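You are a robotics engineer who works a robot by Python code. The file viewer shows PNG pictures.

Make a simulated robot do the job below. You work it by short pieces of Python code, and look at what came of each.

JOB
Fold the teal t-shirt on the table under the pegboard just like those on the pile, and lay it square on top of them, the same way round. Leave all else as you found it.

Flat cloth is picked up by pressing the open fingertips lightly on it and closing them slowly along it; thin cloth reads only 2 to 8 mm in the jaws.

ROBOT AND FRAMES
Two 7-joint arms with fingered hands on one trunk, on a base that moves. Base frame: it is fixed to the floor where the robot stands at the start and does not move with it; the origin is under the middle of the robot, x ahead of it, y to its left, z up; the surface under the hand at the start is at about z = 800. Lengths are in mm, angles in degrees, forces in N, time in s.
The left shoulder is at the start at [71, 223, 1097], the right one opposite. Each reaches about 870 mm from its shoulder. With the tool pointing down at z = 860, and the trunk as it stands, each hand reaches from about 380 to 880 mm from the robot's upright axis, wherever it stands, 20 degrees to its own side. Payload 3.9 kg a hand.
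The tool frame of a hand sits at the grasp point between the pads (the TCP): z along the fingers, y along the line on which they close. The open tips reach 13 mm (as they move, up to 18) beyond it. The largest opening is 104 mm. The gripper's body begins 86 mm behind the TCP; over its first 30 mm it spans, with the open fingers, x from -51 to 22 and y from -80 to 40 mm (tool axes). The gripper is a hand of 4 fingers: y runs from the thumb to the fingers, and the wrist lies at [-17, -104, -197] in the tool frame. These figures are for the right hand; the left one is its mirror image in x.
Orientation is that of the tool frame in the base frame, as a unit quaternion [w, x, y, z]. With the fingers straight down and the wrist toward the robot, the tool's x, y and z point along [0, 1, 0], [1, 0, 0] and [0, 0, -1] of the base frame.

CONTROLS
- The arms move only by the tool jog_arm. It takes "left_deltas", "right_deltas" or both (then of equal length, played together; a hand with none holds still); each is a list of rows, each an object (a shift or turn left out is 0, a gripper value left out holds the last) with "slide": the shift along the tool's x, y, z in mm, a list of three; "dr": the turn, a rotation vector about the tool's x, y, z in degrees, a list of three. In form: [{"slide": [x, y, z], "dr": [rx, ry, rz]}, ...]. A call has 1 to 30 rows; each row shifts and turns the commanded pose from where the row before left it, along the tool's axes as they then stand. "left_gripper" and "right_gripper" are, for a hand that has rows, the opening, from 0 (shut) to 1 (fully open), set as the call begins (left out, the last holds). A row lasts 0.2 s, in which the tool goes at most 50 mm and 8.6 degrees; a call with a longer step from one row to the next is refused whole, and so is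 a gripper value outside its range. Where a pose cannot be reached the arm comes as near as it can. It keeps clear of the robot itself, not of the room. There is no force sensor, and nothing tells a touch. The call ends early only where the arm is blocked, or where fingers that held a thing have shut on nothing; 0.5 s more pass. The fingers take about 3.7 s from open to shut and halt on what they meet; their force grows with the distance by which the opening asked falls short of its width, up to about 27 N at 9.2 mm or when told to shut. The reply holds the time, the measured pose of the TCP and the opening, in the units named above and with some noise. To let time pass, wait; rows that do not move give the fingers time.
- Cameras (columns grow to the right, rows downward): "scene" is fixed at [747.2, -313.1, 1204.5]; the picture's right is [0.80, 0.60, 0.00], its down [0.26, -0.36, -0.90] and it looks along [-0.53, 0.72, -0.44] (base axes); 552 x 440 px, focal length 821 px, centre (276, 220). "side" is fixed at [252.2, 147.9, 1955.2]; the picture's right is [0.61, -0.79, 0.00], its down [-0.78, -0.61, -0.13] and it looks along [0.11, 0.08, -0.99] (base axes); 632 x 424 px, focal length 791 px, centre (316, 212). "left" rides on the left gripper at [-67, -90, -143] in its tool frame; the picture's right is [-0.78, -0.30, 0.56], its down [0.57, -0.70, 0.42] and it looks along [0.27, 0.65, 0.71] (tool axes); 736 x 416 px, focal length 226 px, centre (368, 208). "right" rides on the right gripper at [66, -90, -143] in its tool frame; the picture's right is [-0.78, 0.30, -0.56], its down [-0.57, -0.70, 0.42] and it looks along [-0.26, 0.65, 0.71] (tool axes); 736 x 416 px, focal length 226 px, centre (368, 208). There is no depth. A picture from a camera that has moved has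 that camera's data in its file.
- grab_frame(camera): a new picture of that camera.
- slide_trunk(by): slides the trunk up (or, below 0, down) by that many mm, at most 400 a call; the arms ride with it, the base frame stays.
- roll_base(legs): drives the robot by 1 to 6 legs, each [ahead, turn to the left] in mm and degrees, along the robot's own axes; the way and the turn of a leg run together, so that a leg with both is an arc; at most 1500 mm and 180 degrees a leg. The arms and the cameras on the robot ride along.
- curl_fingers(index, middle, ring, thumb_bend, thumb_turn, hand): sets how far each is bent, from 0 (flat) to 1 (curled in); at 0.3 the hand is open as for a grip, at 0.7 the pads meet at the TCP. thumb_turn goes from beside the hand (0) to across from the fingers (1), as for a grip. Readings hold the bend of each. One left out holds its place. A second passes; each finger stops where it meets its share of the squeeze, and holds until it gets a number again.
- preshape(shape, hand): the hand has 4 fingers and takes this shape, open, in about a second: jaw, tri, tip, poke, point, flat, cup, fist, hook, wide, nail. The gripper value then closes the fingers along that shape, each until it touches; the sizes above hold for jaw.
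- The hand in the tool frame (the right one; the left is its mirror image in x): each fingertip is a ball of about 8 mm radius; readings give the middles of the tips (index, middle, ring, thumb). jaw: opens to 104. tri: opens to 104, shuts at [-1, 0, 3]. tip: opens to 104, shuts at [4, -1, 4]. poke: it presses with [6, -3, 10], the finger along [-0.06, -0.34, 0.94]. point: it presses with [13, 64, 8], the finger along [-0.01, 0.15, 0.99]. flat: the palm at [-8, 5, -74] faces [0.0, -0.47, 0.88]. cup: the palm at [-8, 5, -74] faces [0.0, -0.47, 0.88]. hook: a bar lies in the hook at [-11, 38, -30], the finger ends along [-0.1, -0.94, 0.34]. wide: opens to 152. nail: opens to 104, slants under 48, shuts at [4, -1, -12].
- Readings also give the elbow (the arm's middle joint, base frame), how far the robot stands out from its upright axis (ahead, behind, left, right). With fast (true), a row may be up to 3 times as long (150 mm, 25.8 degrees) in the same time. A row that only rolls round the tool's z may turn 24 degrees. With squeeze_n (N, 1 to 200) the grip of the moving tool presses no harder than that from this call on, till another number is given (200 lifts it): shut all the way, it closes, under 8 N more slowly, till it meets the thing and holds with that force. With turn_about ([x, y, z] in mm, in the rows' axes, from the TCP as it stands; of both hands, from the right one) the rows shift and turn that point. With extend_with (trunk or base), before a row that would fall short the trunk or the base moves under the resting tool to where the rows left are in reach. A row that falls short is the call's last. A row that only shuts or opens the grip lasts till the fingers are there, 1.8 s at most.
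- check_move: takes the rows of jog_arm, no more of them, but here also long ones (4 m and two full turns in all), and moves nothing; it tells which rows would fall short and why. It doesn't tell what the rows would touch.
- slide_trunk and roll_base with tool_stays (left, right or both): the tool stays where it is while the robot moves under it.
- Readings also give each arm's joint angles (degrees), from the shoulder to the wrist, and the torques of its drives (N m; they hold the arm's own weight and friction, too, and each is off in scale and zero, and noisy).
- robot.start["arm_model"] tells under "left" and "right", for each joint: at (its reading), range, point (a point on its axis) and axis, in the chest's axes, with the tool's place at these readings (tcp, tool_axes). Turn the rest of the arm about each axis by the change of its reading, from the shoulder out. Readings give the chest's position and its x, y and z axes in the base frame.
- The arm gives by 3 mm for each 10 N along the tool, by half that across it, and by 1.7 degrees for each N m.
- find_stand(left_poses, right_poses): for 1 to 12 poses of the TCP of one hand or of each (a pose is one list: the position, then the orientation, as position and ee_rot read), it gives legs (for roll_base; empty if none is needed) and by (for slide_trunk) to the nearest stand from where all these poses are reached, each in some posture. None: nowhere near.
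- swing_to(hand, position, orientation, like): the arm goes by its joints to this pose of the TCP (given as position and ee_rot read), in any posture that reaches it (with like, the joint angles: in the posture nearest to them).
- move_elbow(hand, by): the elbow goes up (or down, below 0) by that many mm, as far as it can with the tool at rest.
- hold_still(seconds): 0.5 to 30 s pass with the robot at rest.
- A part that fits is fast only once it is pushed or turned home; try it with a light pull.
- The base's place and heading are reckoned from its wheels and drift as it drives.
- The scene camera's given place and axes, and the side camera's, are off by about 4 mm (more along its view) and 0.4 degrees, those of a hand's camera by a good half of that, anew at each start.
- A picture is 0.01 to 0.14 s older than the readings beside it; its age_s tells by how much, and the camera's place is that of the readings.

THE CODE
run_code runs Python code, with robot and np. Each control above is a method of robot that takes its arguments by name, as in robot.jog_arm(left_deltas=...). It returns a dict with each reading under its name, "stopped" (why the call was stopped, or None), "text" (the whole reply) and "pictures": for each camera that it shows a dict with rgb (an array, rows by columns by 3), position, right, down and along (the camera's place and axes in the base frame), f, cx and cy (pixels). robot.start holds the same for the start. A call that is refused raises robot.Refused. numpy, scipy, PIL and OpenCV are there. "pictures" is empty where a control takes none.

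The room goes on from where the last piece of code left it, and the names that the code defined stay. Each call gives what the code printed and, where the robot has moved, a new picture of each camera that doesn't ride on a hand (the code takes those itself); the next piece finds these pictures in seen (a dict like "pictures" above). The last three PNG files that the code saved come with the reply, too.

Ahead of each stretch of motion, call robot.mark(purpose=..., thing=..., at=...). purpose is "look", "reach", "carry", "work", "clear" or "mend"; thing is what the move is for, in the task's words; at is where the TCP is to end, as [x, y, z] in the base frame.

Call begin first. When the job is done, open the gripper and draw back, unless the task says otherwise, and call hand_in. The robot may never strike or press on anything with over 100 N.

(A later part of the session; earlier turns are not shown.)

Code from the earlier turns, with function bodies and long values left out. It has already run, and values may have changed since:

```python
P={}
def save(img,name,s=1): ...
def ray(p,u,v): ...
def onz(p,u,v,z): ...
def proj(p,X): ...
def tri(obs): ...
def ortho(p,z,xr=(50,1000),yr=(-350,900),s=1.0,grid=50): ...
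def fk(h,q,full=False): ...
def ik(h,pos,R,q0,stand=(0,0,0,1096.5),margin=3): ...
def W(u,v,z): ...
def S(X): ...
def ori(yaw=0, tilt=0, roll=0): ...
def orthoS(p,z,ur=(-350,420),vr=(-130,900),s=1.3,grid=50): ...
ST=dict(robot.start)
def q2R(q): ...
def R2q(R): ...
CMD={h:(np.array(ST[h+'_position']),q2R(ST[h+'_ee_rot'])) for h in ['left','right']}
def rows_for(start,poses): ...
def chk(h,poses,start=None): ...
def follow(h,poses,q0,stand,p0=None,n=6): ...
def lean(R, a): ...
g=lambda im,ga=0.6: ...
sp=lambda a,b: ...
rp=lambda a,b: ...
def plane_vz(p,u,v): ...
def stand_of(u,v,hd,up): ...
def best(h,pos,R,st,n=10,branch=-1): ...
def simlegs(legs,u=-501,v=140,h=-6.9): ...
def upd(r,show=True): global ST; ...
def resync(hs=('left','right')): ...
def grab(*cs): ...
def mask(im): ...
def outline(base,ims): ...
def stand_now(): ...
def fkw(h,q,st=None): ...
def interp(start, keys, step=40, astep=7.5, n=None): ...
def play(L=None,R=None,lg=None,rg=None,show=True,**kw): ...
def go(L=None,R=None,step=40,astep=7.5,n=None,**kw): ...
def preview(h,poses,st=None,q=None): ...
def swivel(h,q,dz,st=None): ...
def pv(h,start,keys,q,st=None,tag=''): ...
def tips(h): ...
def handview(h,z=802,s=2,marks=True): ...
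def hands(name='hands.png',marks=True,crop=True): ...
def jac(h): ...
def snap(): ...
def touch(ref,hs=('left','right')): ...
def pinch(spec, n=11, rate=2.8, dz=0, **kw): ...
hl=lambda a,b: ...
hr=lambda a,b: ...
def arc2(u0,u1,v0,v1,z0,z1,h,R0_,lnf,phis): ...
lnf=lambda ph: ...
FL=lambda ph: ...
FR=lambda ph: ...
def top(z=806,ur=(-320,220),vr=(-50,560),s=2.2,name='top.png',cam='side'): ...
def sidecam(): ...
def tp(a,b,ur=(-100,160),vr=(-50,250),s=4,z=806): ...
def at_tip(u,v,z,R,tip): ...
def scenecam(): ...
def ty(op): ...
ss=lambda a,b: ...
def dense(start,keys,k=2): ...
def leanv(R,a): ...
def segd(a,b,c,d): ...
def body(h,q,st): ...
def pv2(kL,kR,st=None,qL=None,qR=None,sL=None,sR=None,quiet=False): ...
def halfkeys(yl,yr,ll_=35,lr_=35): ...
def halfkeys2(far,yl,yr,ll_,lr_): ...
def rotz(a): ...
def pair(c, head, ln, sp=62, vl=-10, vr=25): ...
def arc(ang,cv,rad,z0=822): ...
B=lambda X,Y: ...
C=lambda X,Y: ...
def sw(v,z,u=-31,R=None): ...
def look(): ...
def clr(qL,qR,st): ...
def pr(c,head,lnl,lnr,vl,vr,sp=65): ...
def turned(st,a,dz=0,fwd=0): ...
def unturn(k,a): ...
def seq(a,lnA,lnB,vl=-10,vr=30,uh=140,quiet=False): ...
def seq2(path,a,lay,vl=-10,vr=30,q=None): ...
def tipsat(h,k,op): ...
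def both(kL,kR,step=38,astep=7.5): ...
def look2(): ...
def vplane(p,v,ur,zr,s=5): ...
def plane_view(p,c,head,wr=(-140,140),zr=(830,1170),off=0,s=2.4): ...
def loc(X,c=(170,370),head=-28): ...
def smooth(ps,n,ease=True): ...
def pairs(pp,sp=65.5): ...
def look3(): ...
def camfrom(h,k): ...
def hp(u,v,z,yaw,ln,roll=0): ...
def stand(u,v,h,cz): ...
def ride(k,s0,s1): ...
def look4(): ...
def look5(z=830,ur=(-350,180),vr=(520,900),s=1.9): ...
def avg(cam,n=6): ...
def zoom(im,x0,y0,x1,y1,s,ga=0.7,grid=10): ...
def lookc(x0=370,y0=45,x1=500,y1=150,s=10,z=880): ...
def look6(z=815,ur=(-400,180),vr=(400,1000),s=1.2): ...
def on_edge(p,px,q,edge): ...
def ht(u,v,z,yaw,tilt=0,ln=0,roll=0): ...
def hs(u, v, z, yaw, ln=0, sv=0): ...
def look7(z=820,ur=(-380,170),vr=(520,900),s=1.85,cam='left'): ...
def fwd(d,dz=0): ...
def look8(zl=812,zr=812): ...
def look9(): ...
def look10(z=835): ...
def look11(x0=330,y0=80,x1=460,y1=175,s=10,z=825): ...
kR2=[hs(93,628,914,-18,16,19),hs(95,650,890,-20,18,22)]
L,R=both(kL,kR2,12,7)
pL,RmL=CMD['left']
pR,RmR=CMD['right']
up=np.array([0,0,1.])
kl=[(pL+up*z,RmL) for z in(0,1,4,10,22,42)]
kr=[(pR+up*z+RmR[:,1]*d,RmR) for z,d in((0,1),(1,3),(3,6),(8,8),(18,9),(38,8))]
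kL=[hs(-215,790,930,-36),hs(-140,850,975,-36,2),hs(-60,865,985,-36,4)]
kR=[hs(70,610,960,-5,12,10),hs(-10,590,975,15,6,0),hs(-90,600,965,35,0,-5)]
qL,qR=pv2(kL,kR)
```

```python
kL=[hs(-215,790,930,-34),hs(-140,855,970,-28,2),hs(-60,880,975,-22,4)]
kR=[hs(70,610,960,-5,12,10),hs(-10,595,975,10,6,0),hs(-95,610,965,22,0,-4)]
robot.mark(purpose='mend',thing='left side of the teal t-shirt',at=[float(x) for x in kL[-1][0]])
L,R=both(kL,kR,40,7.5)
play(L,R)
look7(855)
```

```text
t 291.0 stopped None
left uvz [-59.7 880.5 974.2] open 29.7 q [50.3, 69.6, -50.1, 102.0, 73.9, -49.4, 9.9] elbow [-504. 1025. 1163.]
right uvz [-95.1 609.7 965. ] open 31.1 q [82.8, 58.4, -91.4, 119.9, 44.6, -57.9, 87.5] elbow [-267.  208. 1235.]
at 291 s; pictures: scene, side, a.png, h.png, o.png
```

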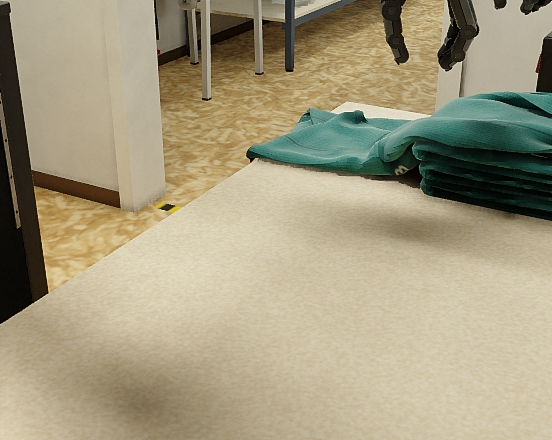

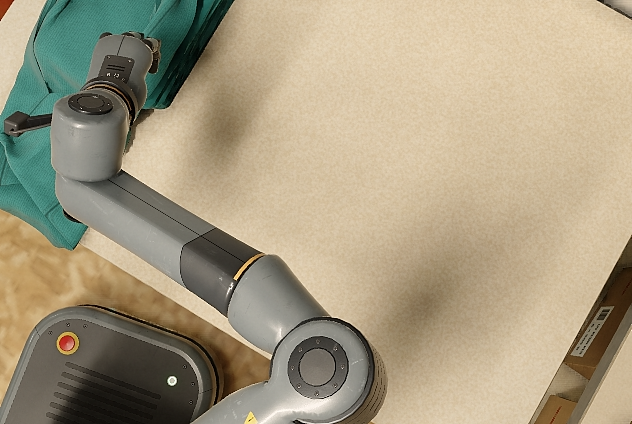

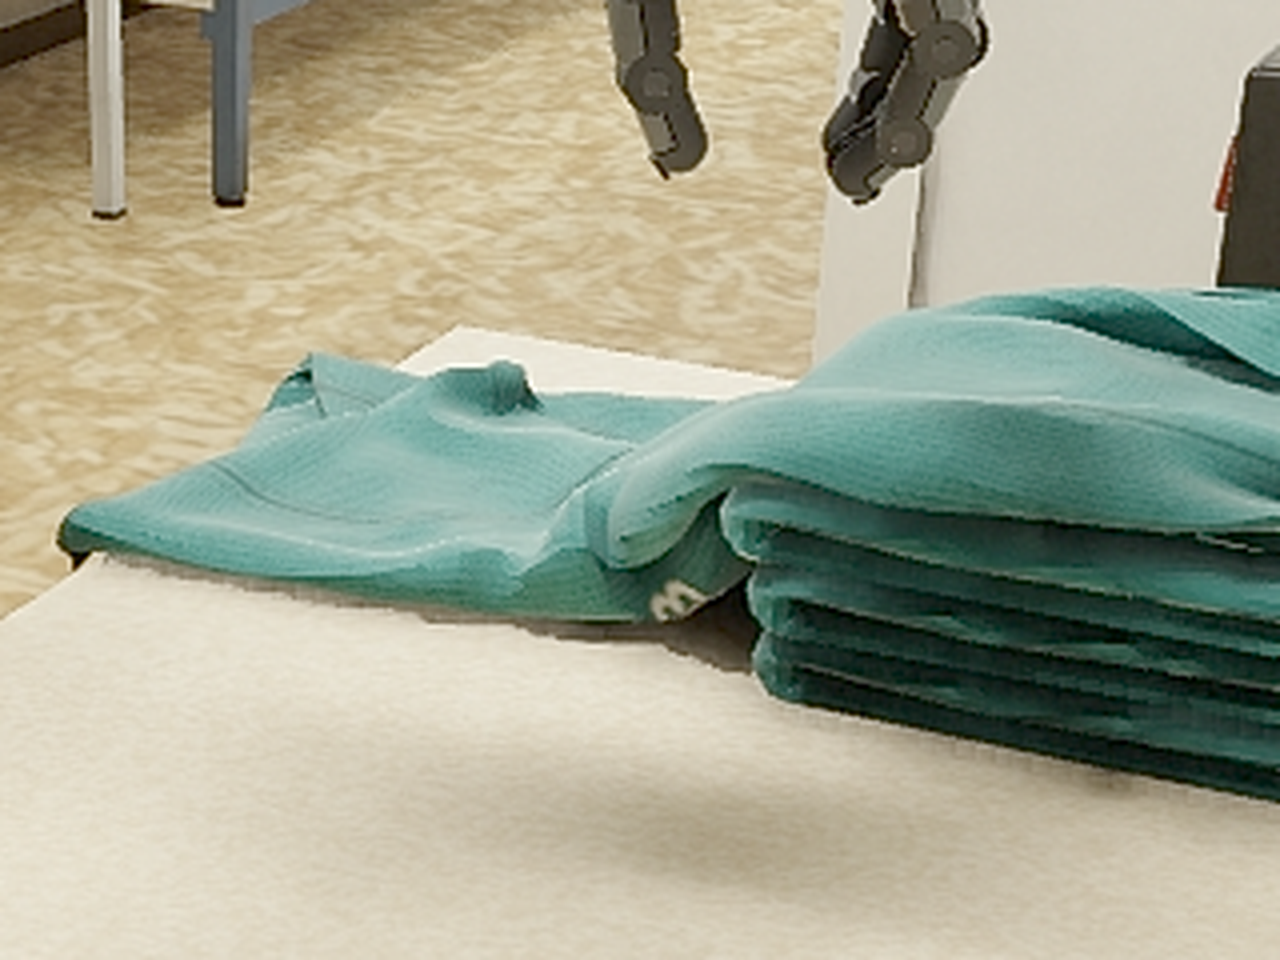

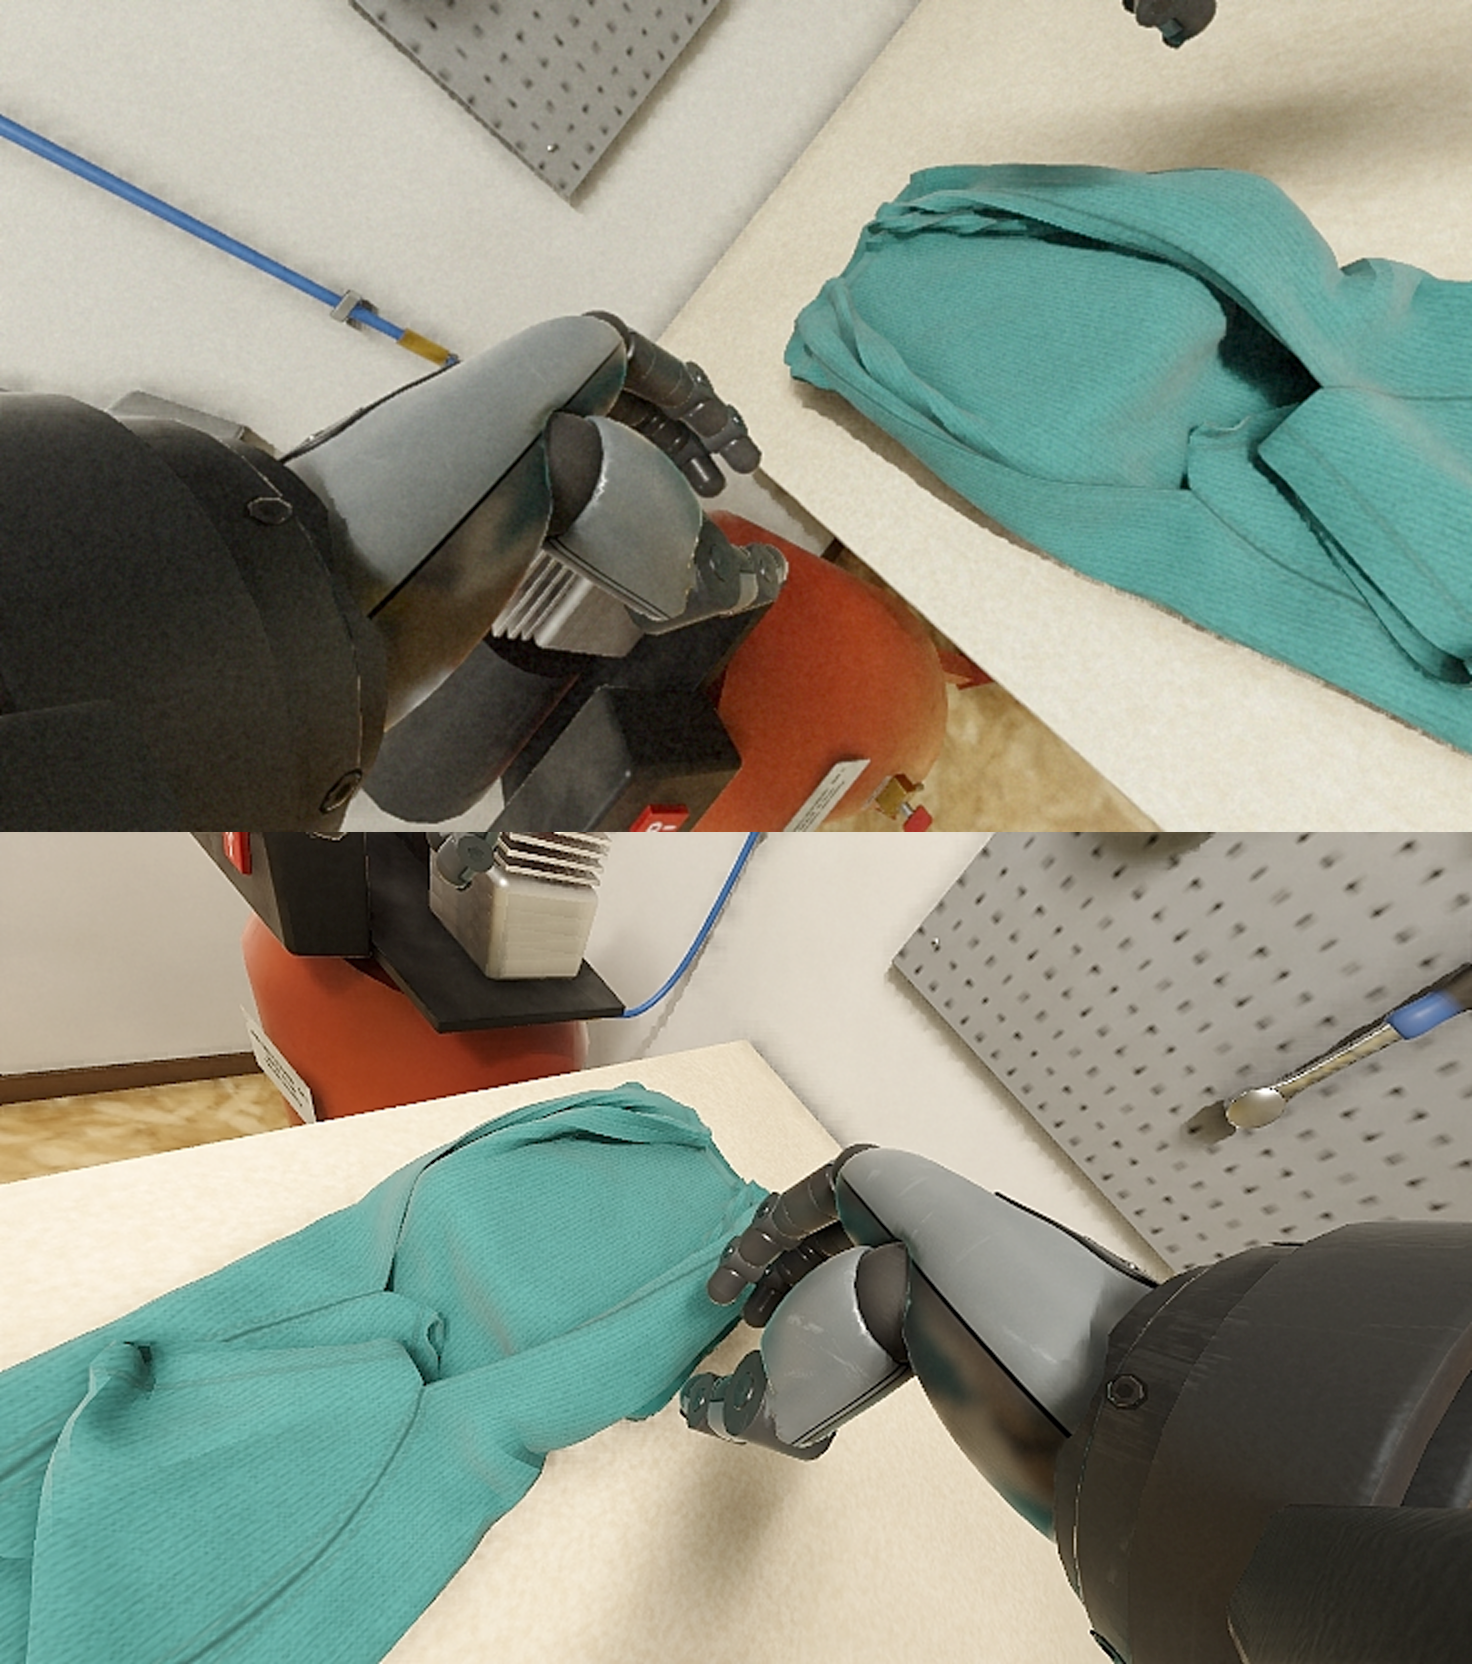

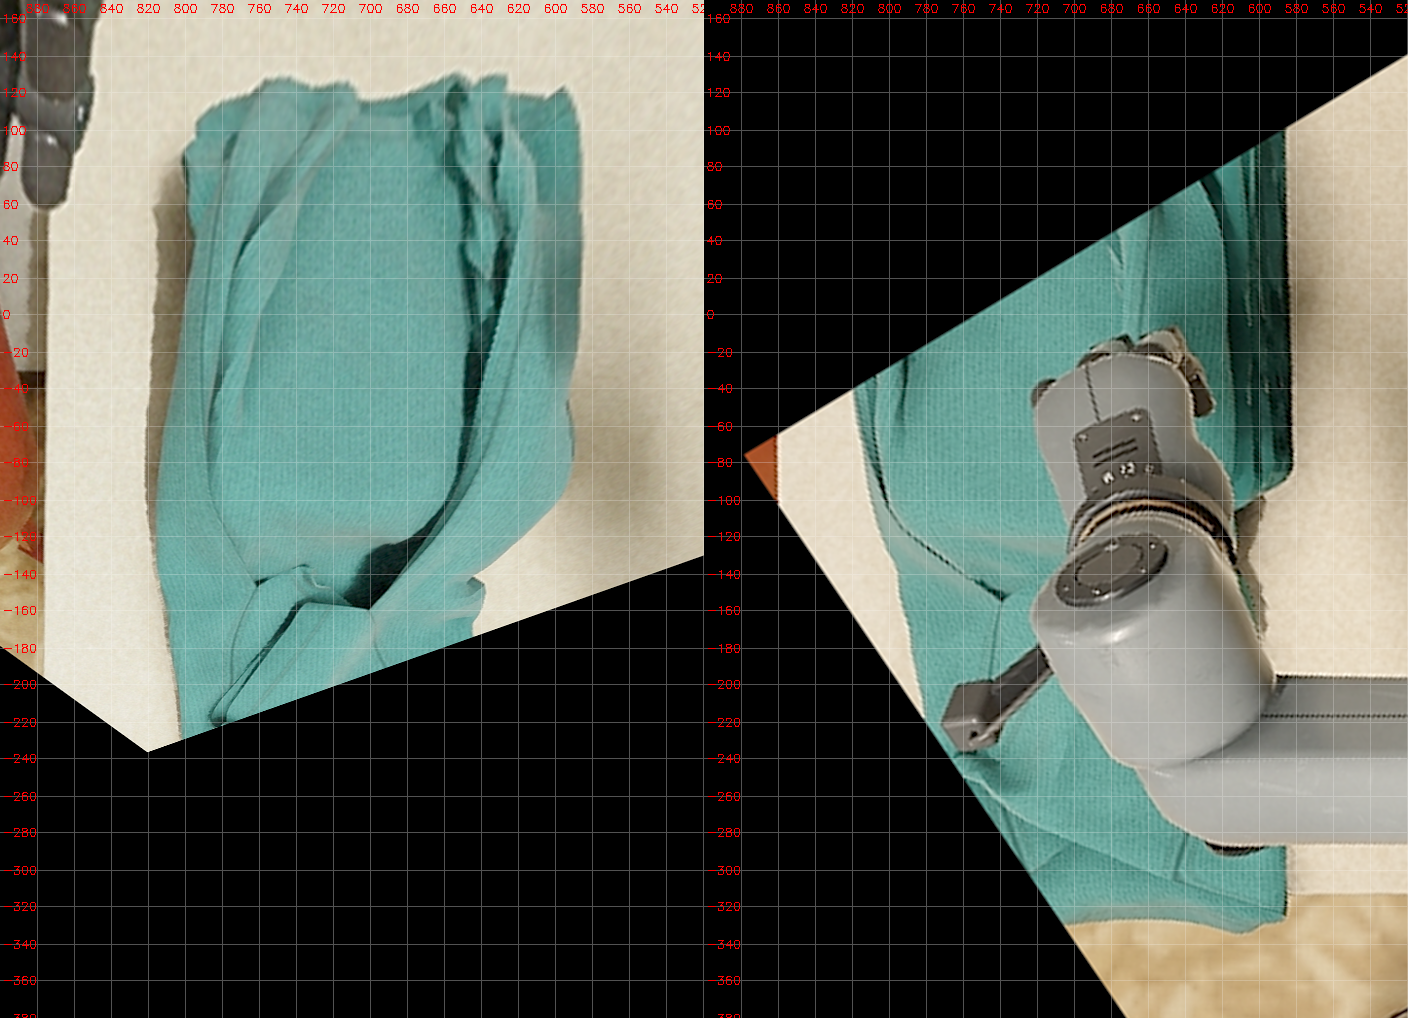

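```python
A={c:avg(c,4) for c in ('left','right','side')}
save(zoom(A['left'],385,130,665,310,5,0.8),'a.png')
save(zoom(A['right'],160,115,380,290,6,0.8),'b.png')
save(zoom(A['side'],0,0,110,140,8,0.7),'c.png')
```

```text
at 291 s; pictures: a.png, b.png, c.png
```

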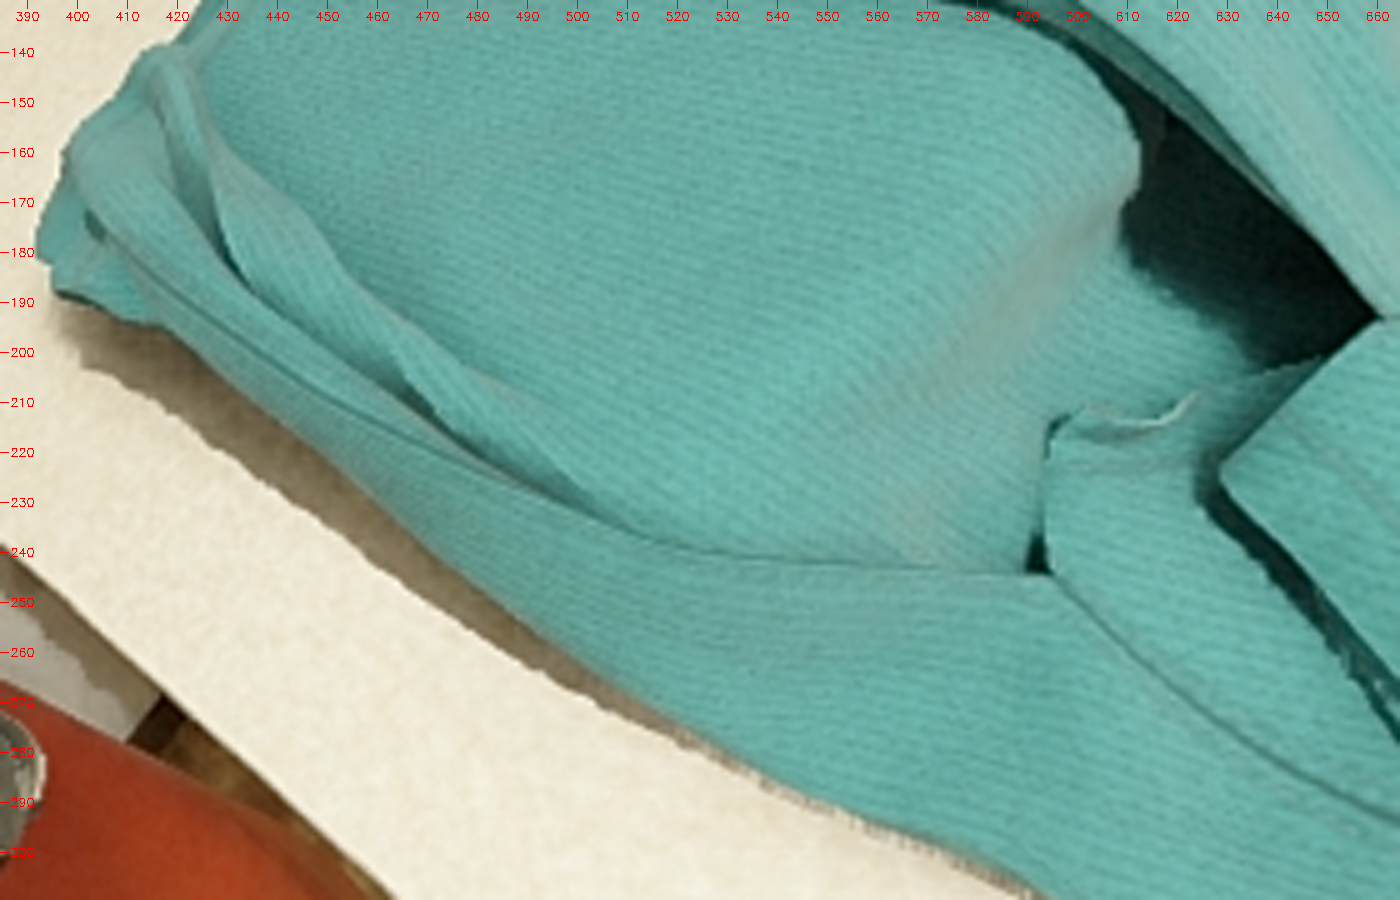

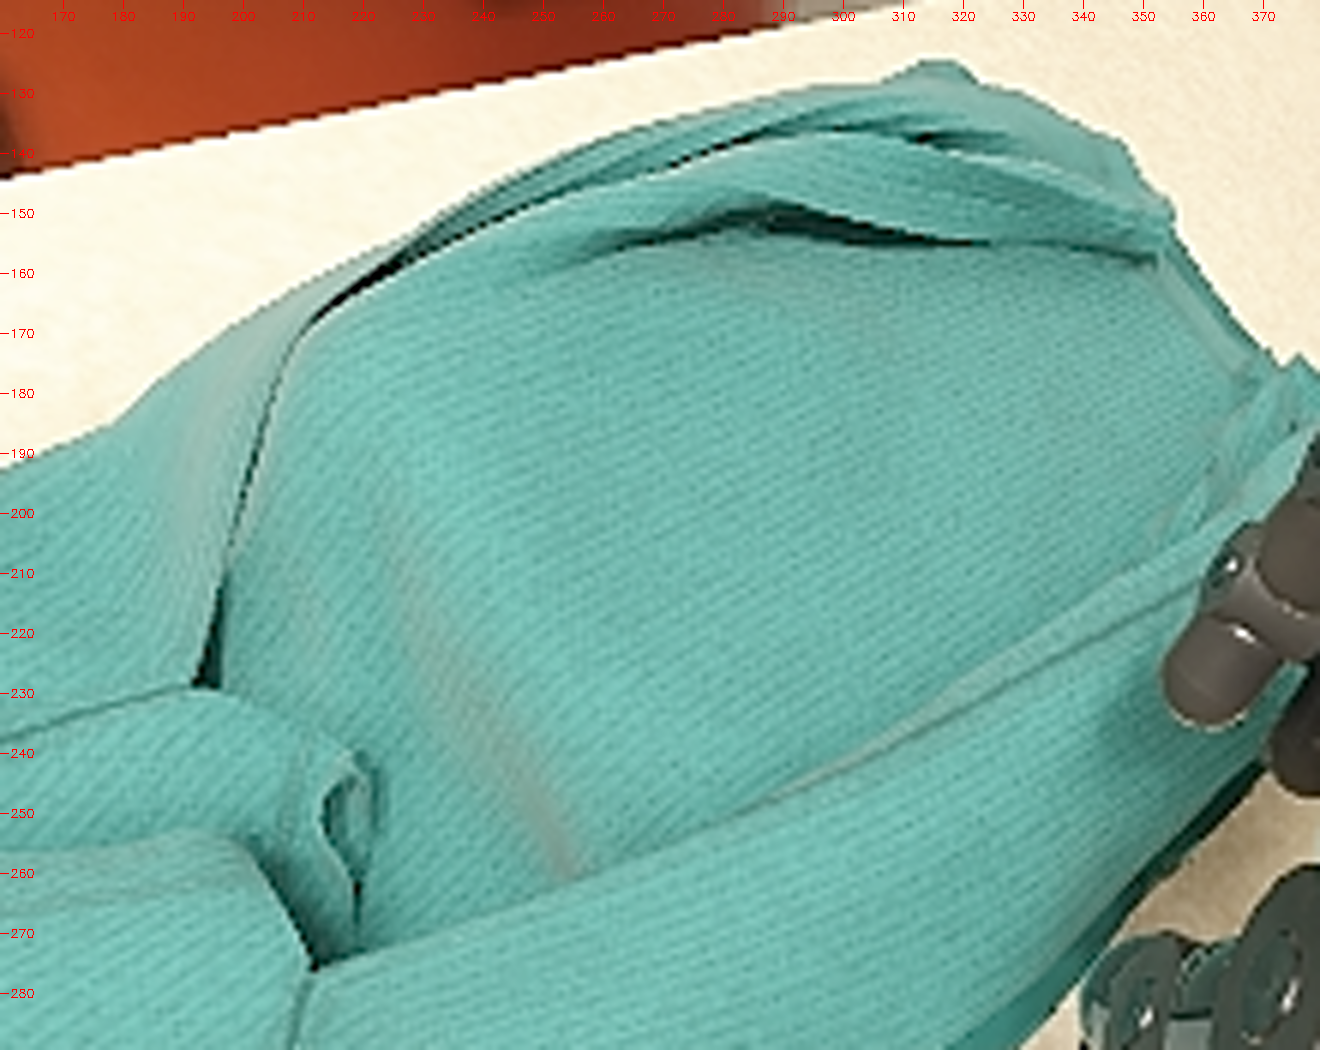

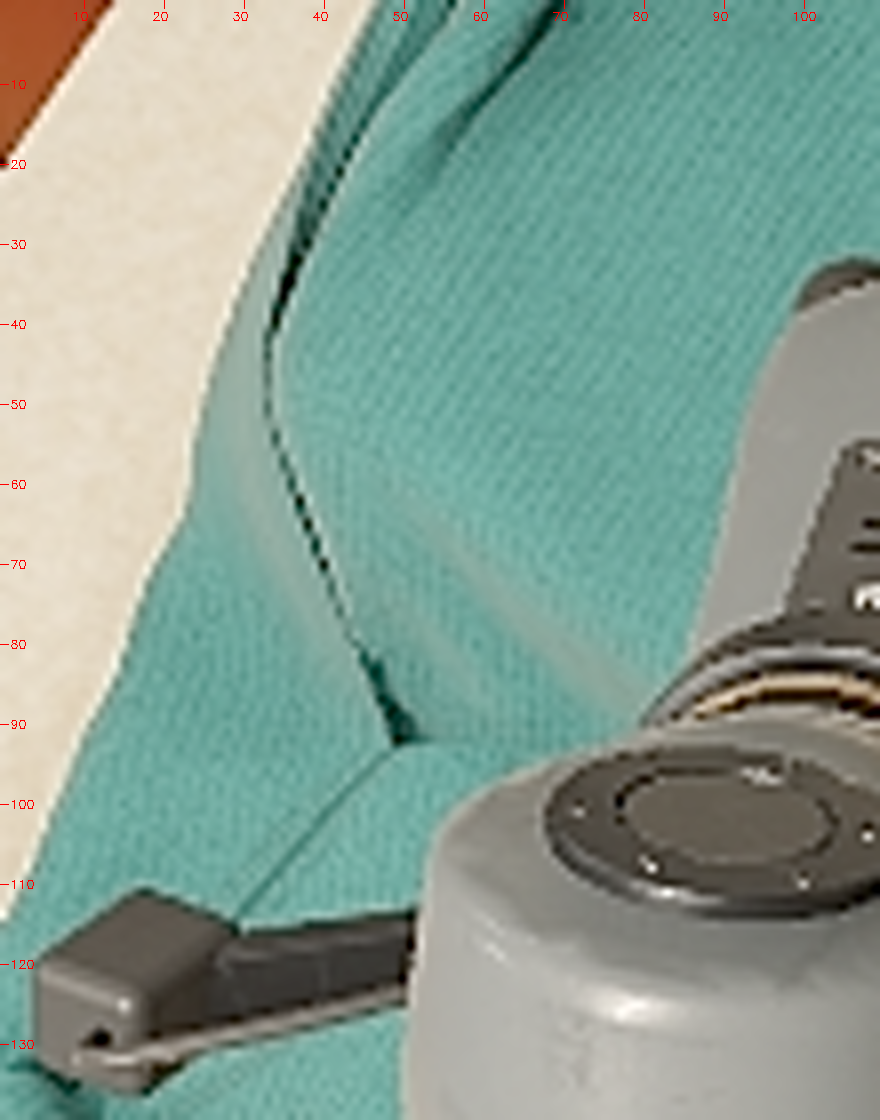

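```python
lc,rc,sd=P['left'],P['right'],sidecam()
eR=np.array([(192,229),(197,210),(203,185),(211,168),(225,157),(250,145),(280,136),(305,133),(330,137)],float)
eS=np.array([(50,92),(43,78),(36,60),(33,45),(36,30),(44,10)],float)
def on_edge(p,px,q,edge,zr=(800,900)):
    best=None
    for z in np.arange(*zr,0.5):
        X=onz(p,*px,z);a=proj(q,X)
        d=min(np.linalg.norm(a-(e0+np.clip((a-e0)@(e1-e0)/((e1-e0)@(e1-e0)),0,1)*(e1-e0))) for e0,e1 in zip(edge[:-1],edge[1:]))
        if best is None or d<best[0]:best=(d,X)
    return best
for px in [(593,244),(575,243),(550,242),(520,239),(500,231),(480,221),(455,204),(435,188),(418,170)]:
    a=on_edge(lc,px,rc,eR);b=on_edge(lc,px,sd,eS)
    print(px,S(a[1]).round(),round(a[0],1),S(b[1]).round(),round(b[0],1))
for n,o in {'Larm':[(lc,593,244),(rc,192,229)],'Llow':[(lc,595,213),(rc,220,241)],'Rarm':[(lc,661,193),(rc,212,276)],'Rlow':[(lc,628,223),(rc,198,253)]}.items():
    X,e=tri(o);print(n,S(X).round(1),e)
print('shadow',[S(onz(lc,*px,800)).round().tolist() for px in [(420,208),(460,243),(500,267),(550,292),(590,308)]])
print('outer',[[S(onz(lc,*px,z)).round().tolist() for z in (815,835)] for px in [(470,238),(510,270),(550,291),(590,307)]])
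```

```text
(593, 244) [-143.  753.  830.] 0.1 [-144.  757.  842.] 0.1
(575, 243) [-134.  762.  840.] 0.1 [-136.  766.  854.] 0.0
(550, 242) [-121.  775.  854.] 0.0 [-124.  779.  866.] 0.1
(520, 239) [-103.  788.  864.] 0.2 [-106.  791.  874.] 0.1
(500, 231) [-86. 791. 870.] 0.0 [-90. 794. 880.] 0.1
(480, 221) [-66. 792. 874.] 0.0 [-72. 796. 886.] 0.1
(455, 204) [-35. 790. 882.] 0.1 [-45. 795. 900.] 12.2
(435, 188) [ -3. 784. 888.] 0.1 [-12. 788. 900.] 36.0
(418, 170) [ 40. 771. 887.] 0.1 [ 28. 776. 900.] 65.1
Larm [-144.5  749.1  819.3] [array([3.6, 1.9]), array([ 2.9, -1.3])]
Llow [-131.8  720.4  823.4] [array([3.2, 1.6]), array([ 2.5, -1.2])]
Rarm [-160.2  688.5  833.7] [array([3.3, 1.2]), array([ 2.2, -1.2])]
Rlow [-155.1  719.7  824.1] [array([3.8, 1.7]), array([ 2.8, -1.3])]
shadow [[66.0, 800.0, 800.0], [-27.0, 814.0, 800.0], [-85.0, 813.0, 800.0], [-136.0, 807.0, 800.0], [-165.0, 801.0, 800.0]]
outer [[[-41.0, 804.0, 815.0], [-50.0, 807.0, 835.0]], [[-99.0, 812.0, 815.0], [-104.0, 815.0, 835.0]], [[-137.0, 809.0, 815.0], [-140.0, 812.0, 835.0]], [[-166.0, 802.0, 815.0], [-166.0, 806.0, 835.0]]]
at 291 s; pictures: none, as the robot has not moved
```

```python
kL=[hs(0,835,965,22,8,0),hs(42,778,925,70,14,0),hs(45,771,882,74,14,0),hs(30,790,950,80,14,0),hs(35,750,945,82,14,-10),hs(50,712,892,82,14,-20)]
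kR=[hs(-150,545,950,22,0,-4),hs(-200,500,930,22,0,-4)]+[hs(-200,500,930,22,0,-4)]*4
qL,qR=pv2(kL,kR);print(qL.round(),qR.round())
```

```text
[  0. 835. 965.] [-150.  545.  950.] err 0 0 marg (45, 6) (8, 4) clear 178 elL [-440.  969. 1110.] elR [-306.  145. 1236.] minv 145
[ 42. 778. 925.] [-200.  500.  930.] err 0 10 marg (23, 6) (3, 3) clear 173 elL [-366.  844. 1084.] elR [-323.  170. 1344.] minv 127
[ 45. 771. 882.] [-200.  500.  930.] err 0 10 marg (26, 6) (3, 3) clear 155 elL [-364.  819. 1075.] elR [-323.  170. 1344.] minv 170
[ 30. 790. 950.] [-200.  500.  930.] err 0 10 marg (15, 6) (3, 3) clear 166 elL [-363.  842. 1090.] elR [-323.  170. 1344.] minv 170
[ 35. 750. 945.] [-200.  500.  930.] err 0 10 marg (12, 6) (3, 3) clear 134 elL [-347.  789. 1099.] elR [-323.  170. 1344.] minv 170
[ 50. 712. 892.] [-200.  500.  930.] err 2 10 marg (11, 3) (3, 3) clear 54 elL [-349.  668. 1130.] elR [-323.  170. 1344.] minv 170
[  85.  -11. -135.   21.   85.  -82.  132.] [ 115.   72. -144.  141.   15.  -41.  119.]
at 291 s; pictures: none, as the robot has not moved
```

```python
kR=[hs(-100,550,950,18,0,-4),hs(-100,490,930,12,0,-4)]+[hs(-100,490,930,12,0,-4)]*4
for y1,y2,ln,s2 in [(-100,-92,18,-20),(-90,-85,15,-20),(70,68,10,-8)]:
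    kL=[hs(0,835,965,(y1-22)/2,8,0),hs(42,778,925,y1,ln,0),hs(45,771,882,y1,ln,0),hs(30,790,950,y2,ln,0),hs(35,750,945,y2,ln,s2/2),hs(50,712,892,y2,ln,s2)]
    qL,qR=pv2(kL,kR);print(qL.round(),qR.round())
```

```text
[  0. 835. 965.] [-100.  550.  950.] err 0 0 marg (51, 6) (17, 4) clear 201 elL [-415.  960. 1146.] elR [-292.  164. 1235.] minv 164
[ 42. 778. 925.] [-100.  490.  930.] err 1 0 marg (18, 4) (14, 4) clear 247 elL [-330.  812. 1173.] elR [-321.  128. 1234.] minv 128
[ 45. 771. 882.] [-100.  490.  930.] err 7 0 marg (18, 4) (14, 4) clear 236 elL [-333.  808. 1153.] elR [-321.  128. 1234.] minv 128
[ 30. 790. 950.] [-100.  490.  930.] err 0 0 marg (36, 6) (14, 4) clear 253 elL [-364.  885. 1135.] elR [-321.  128. 1234.] minv 128
[ 35. 750. 945.] [-100.  490.  930.] err 0 0 marg (39, 6) (14, 4) clear 218 elL [-355.  867. 1136.] elR [-321.  128. 1234.] minv 128
[ 50. 712. 892.] [-100.  490.  930.] err 0 0 marg (39, 2) (14, 4) clear 185 elL [-338.  806. 1134.] elR [-321.  128. 1234.] minv 128
[ 72.  16. -53.  43.  75. -71. -78.] [ 75.  76. -95. 129.  36. -55.  93.]
[  0. 835. 965.] [-100.  550.  950.] err 0 0 marg (54, 6) (17, 4) clear 202 elL [-422.  967. 1145.] elR [-292.  164. 1235.] minv 164
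[ 42. 778. 925.] [-100.  490.  930.] err 0 0 marg (30, 4) (14, 4) clear 248 elL [-341.  845. 1160.] elR [-321.  128. 1234.] minv 128
[ 45. 771. 882.] [-100.  490.  930.] err 4 0 marg (18, 4) (14, 4) clear 239 elL [-334.  810. 1151.] elR [-321.  128. 1234.] minv 128
[ 30. 790. 950.] [-100.  490.  930.] err 0 0 marg (38, 6) (14, 4) clear 256 elL [-366.  888. 1132.] elR [-321.  128. 1234.] minv 128
[ 35. 750. 945.] [-100.  490.  930.] err 0 0 marg (40, 6) (14, 4) clear 220 elL [-357.  870. 1132.] elR [-321.  128. 1234.] minv 128
[ 50. 712. 892.] [-100.  490.  930.] err 0 0 marg (39, 2) (14, 4) clear 187 elL [-339.  810. 1131.] elR [-321.  128. 1234.] minv 128
[ 71.  17. -52.  45.  74. -69. -70.] [ 75.  76. -95. 129.  36. -55.  93.]
[  0. 835. 965.] [-100.  550.  950.] err 0 0 marg (44, 6) (17, 4) clear 161 elL [-438.  967. 1109.] elR [-292.  164. 1235.] minv 164
[ 42. 778. 925.] [-100.  490.  930.] err 0 0 marg (22, 6) (14, 4) clear 145 elL [-359.  835. 1094.] elR [-321.  128. 1234.] minv 128
[ 45. 771. 882.] [-100.  490.  930.] err 0 0 marg (27, 6) (14, 4) clear 133 elL [-360.  818. 1083.] elR [-321.  128. 1234.] minv 128
[ 30. 790. 950.] [-100.  490.  930.] err 0 0 marg (19, 6) (14, 4) clear 141 elL [-367.  859. 1096.] elR [-321.  128. 1234.] minv 128
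[ 35. 750. 945.] [-100.  490.  930.] err 0 0 marg (17, 6) (14, 4) clear 115 elL [-353.  824. 1100.] elR [-321.  128. 1234.] minv 128
[ 50. 712. 892.] [-100.  490.  930.] err 0 0 marg (25, 6) (14, 4) clear 61 elL [-347.  757. 1096.] elR [-321.  128. 1234.] minv 128
[ 68.   6. -68.  44.  20. -90. 113.] [ 75.  76. -95. 129.  36. -55.  93.]
at 291 s; pictures: none, as the robot has not moved
```

```python
kL=[hs(0,835,965,24,7,0),hs(38,782,930,62,10,0),hs(44,772,910,72,10,0)]
kR=[hs(-100,555,950,18,0,-4),hs(-100,505,935,14,0,-4),hs(-100,500,935,14,0,-4)]
robot.mark(purpose='mend',thing='left side seam of the teal t-shirt',at=[float(x) for x in W(45,771,882)])
L,R=both(kL,kR,40,8);print(len(L))
play(L,R)
lprev=lc
grab('left','right','scene')
A={c:avg(c,3) for c in ('left','right')}
save(g(handview('left',878),0.8),'h.png')
save(zoom(A['left'],330,170,500,340,6,0.8),'a.png')
save(zoom(A['right'],220,30,380,150,7,0.8),'b.png')
print([S(t).round().tolist() for t in tips('left')])
```

```text
13
t 294.2 stopped None
left uvz [ 43.9 772.5 909.4] open 29.7 q [63.7, 17.9, -59.2, 58.0, 22.4, -91.5, 112.6] elbow [-357.  822. 1092.]
right uvz [-100.1  500.   934.3] open 31.1 q [74.7, 75.3, -93.5, 129.2, 36.3, -54.8, 91.2] elbow [-317.  132. 1232.]
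[[60.0, 792.0, 908.0], [41.0, 798.0, 905.0], [21.0, 804.0, 906.0], [37.0, 749.0, 905.0]]
at 294 s; pictures: scene, side, h.png, a.png, b.png
```

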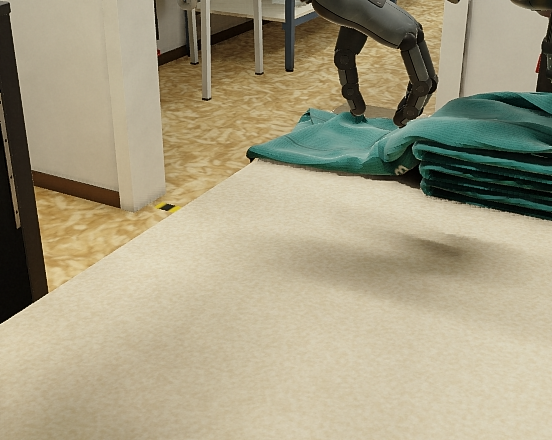

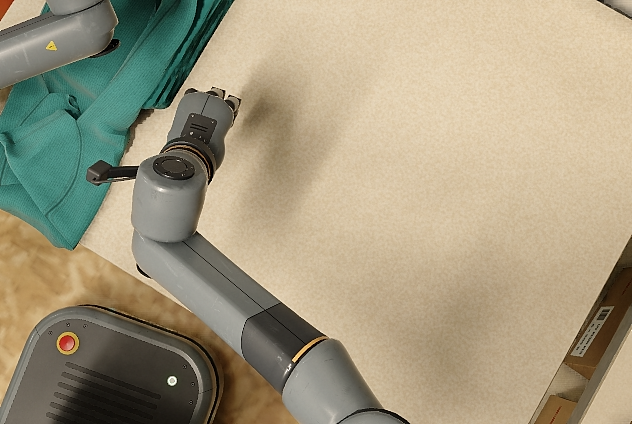

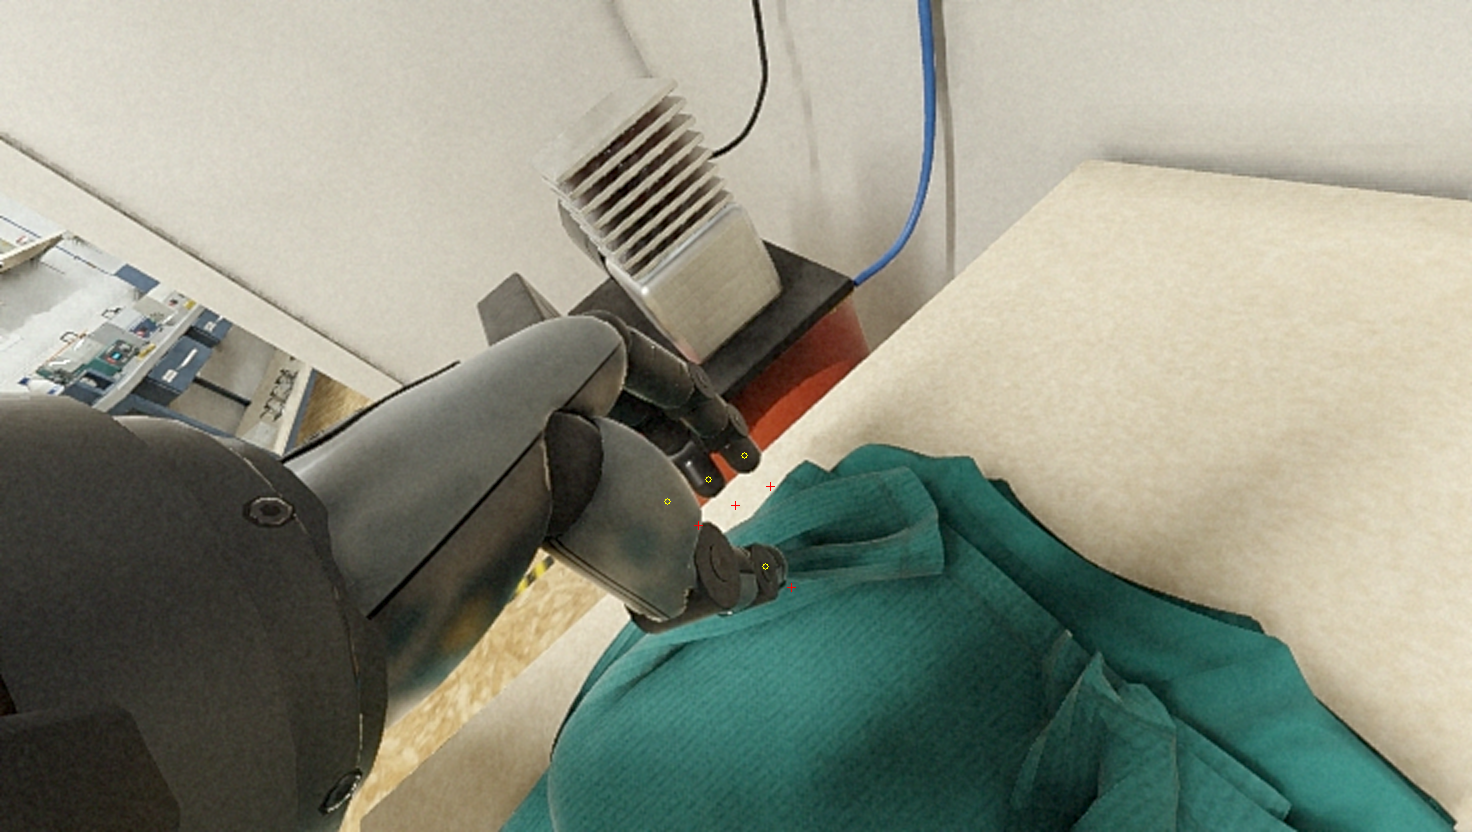

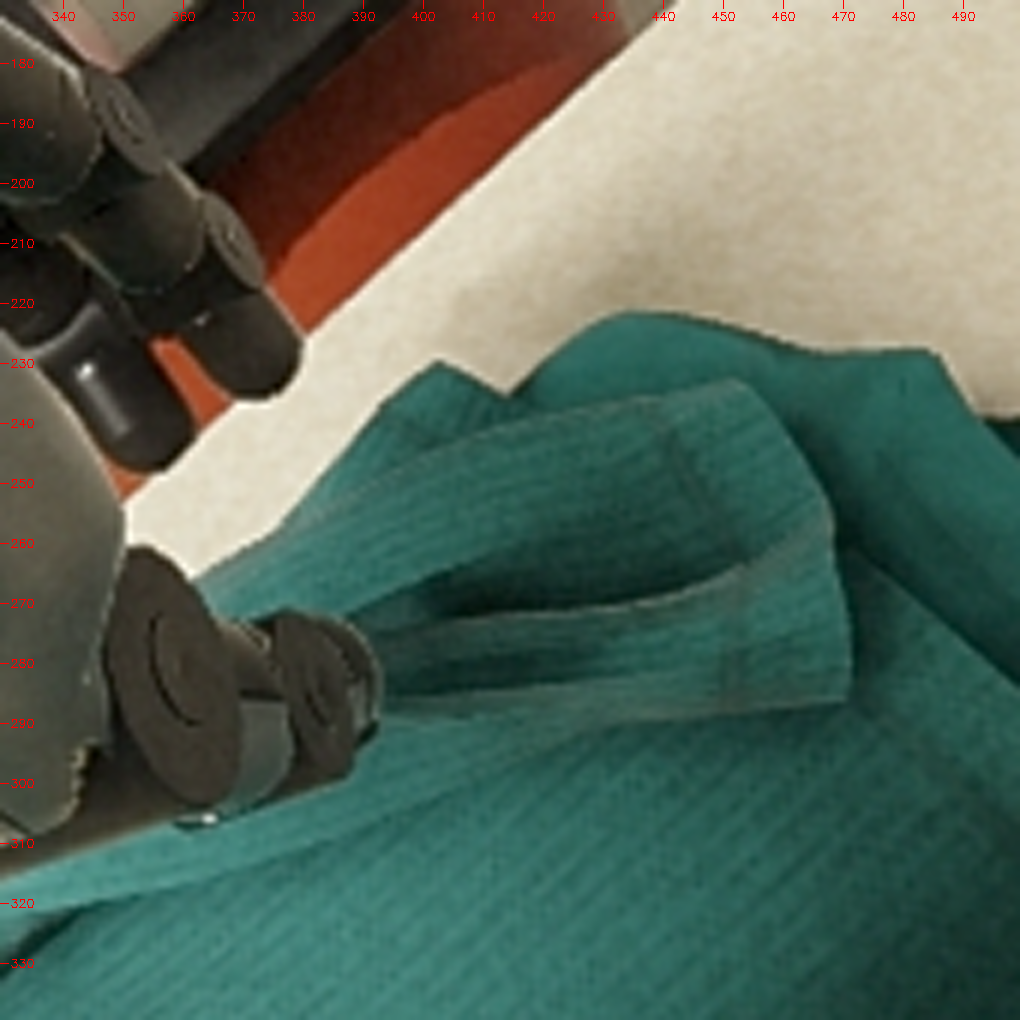

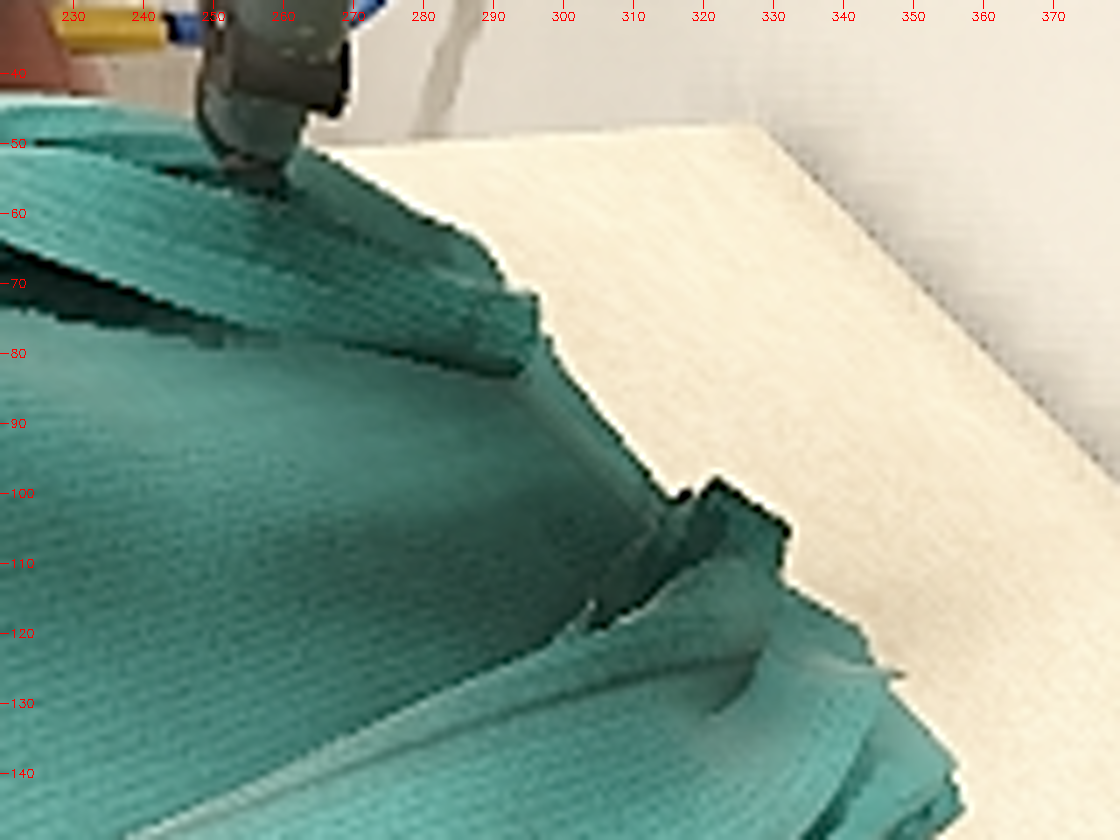

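```python
import inspect
look7(z=870,ur=(-220,170),vr=(560,880),s=2.4)
for h in('left','right'):print(h,[S(t).round().tolist() for t in tips(h)])
```

```text
left [[60.0, 792.0, 908.0], [41.0, 798.0, 905.0], [21.0, 804.0, 906.0], [37.0, 749.0, 905.0]]
right [[-80.0, 515.0, 931.0], [-75.0, 495.0, 930.0], [-69.0, 474.0, 933.0], [-125.0, 494.0, 931.0]]
at 294 s; pictures: a.png, h.png, o.png
```

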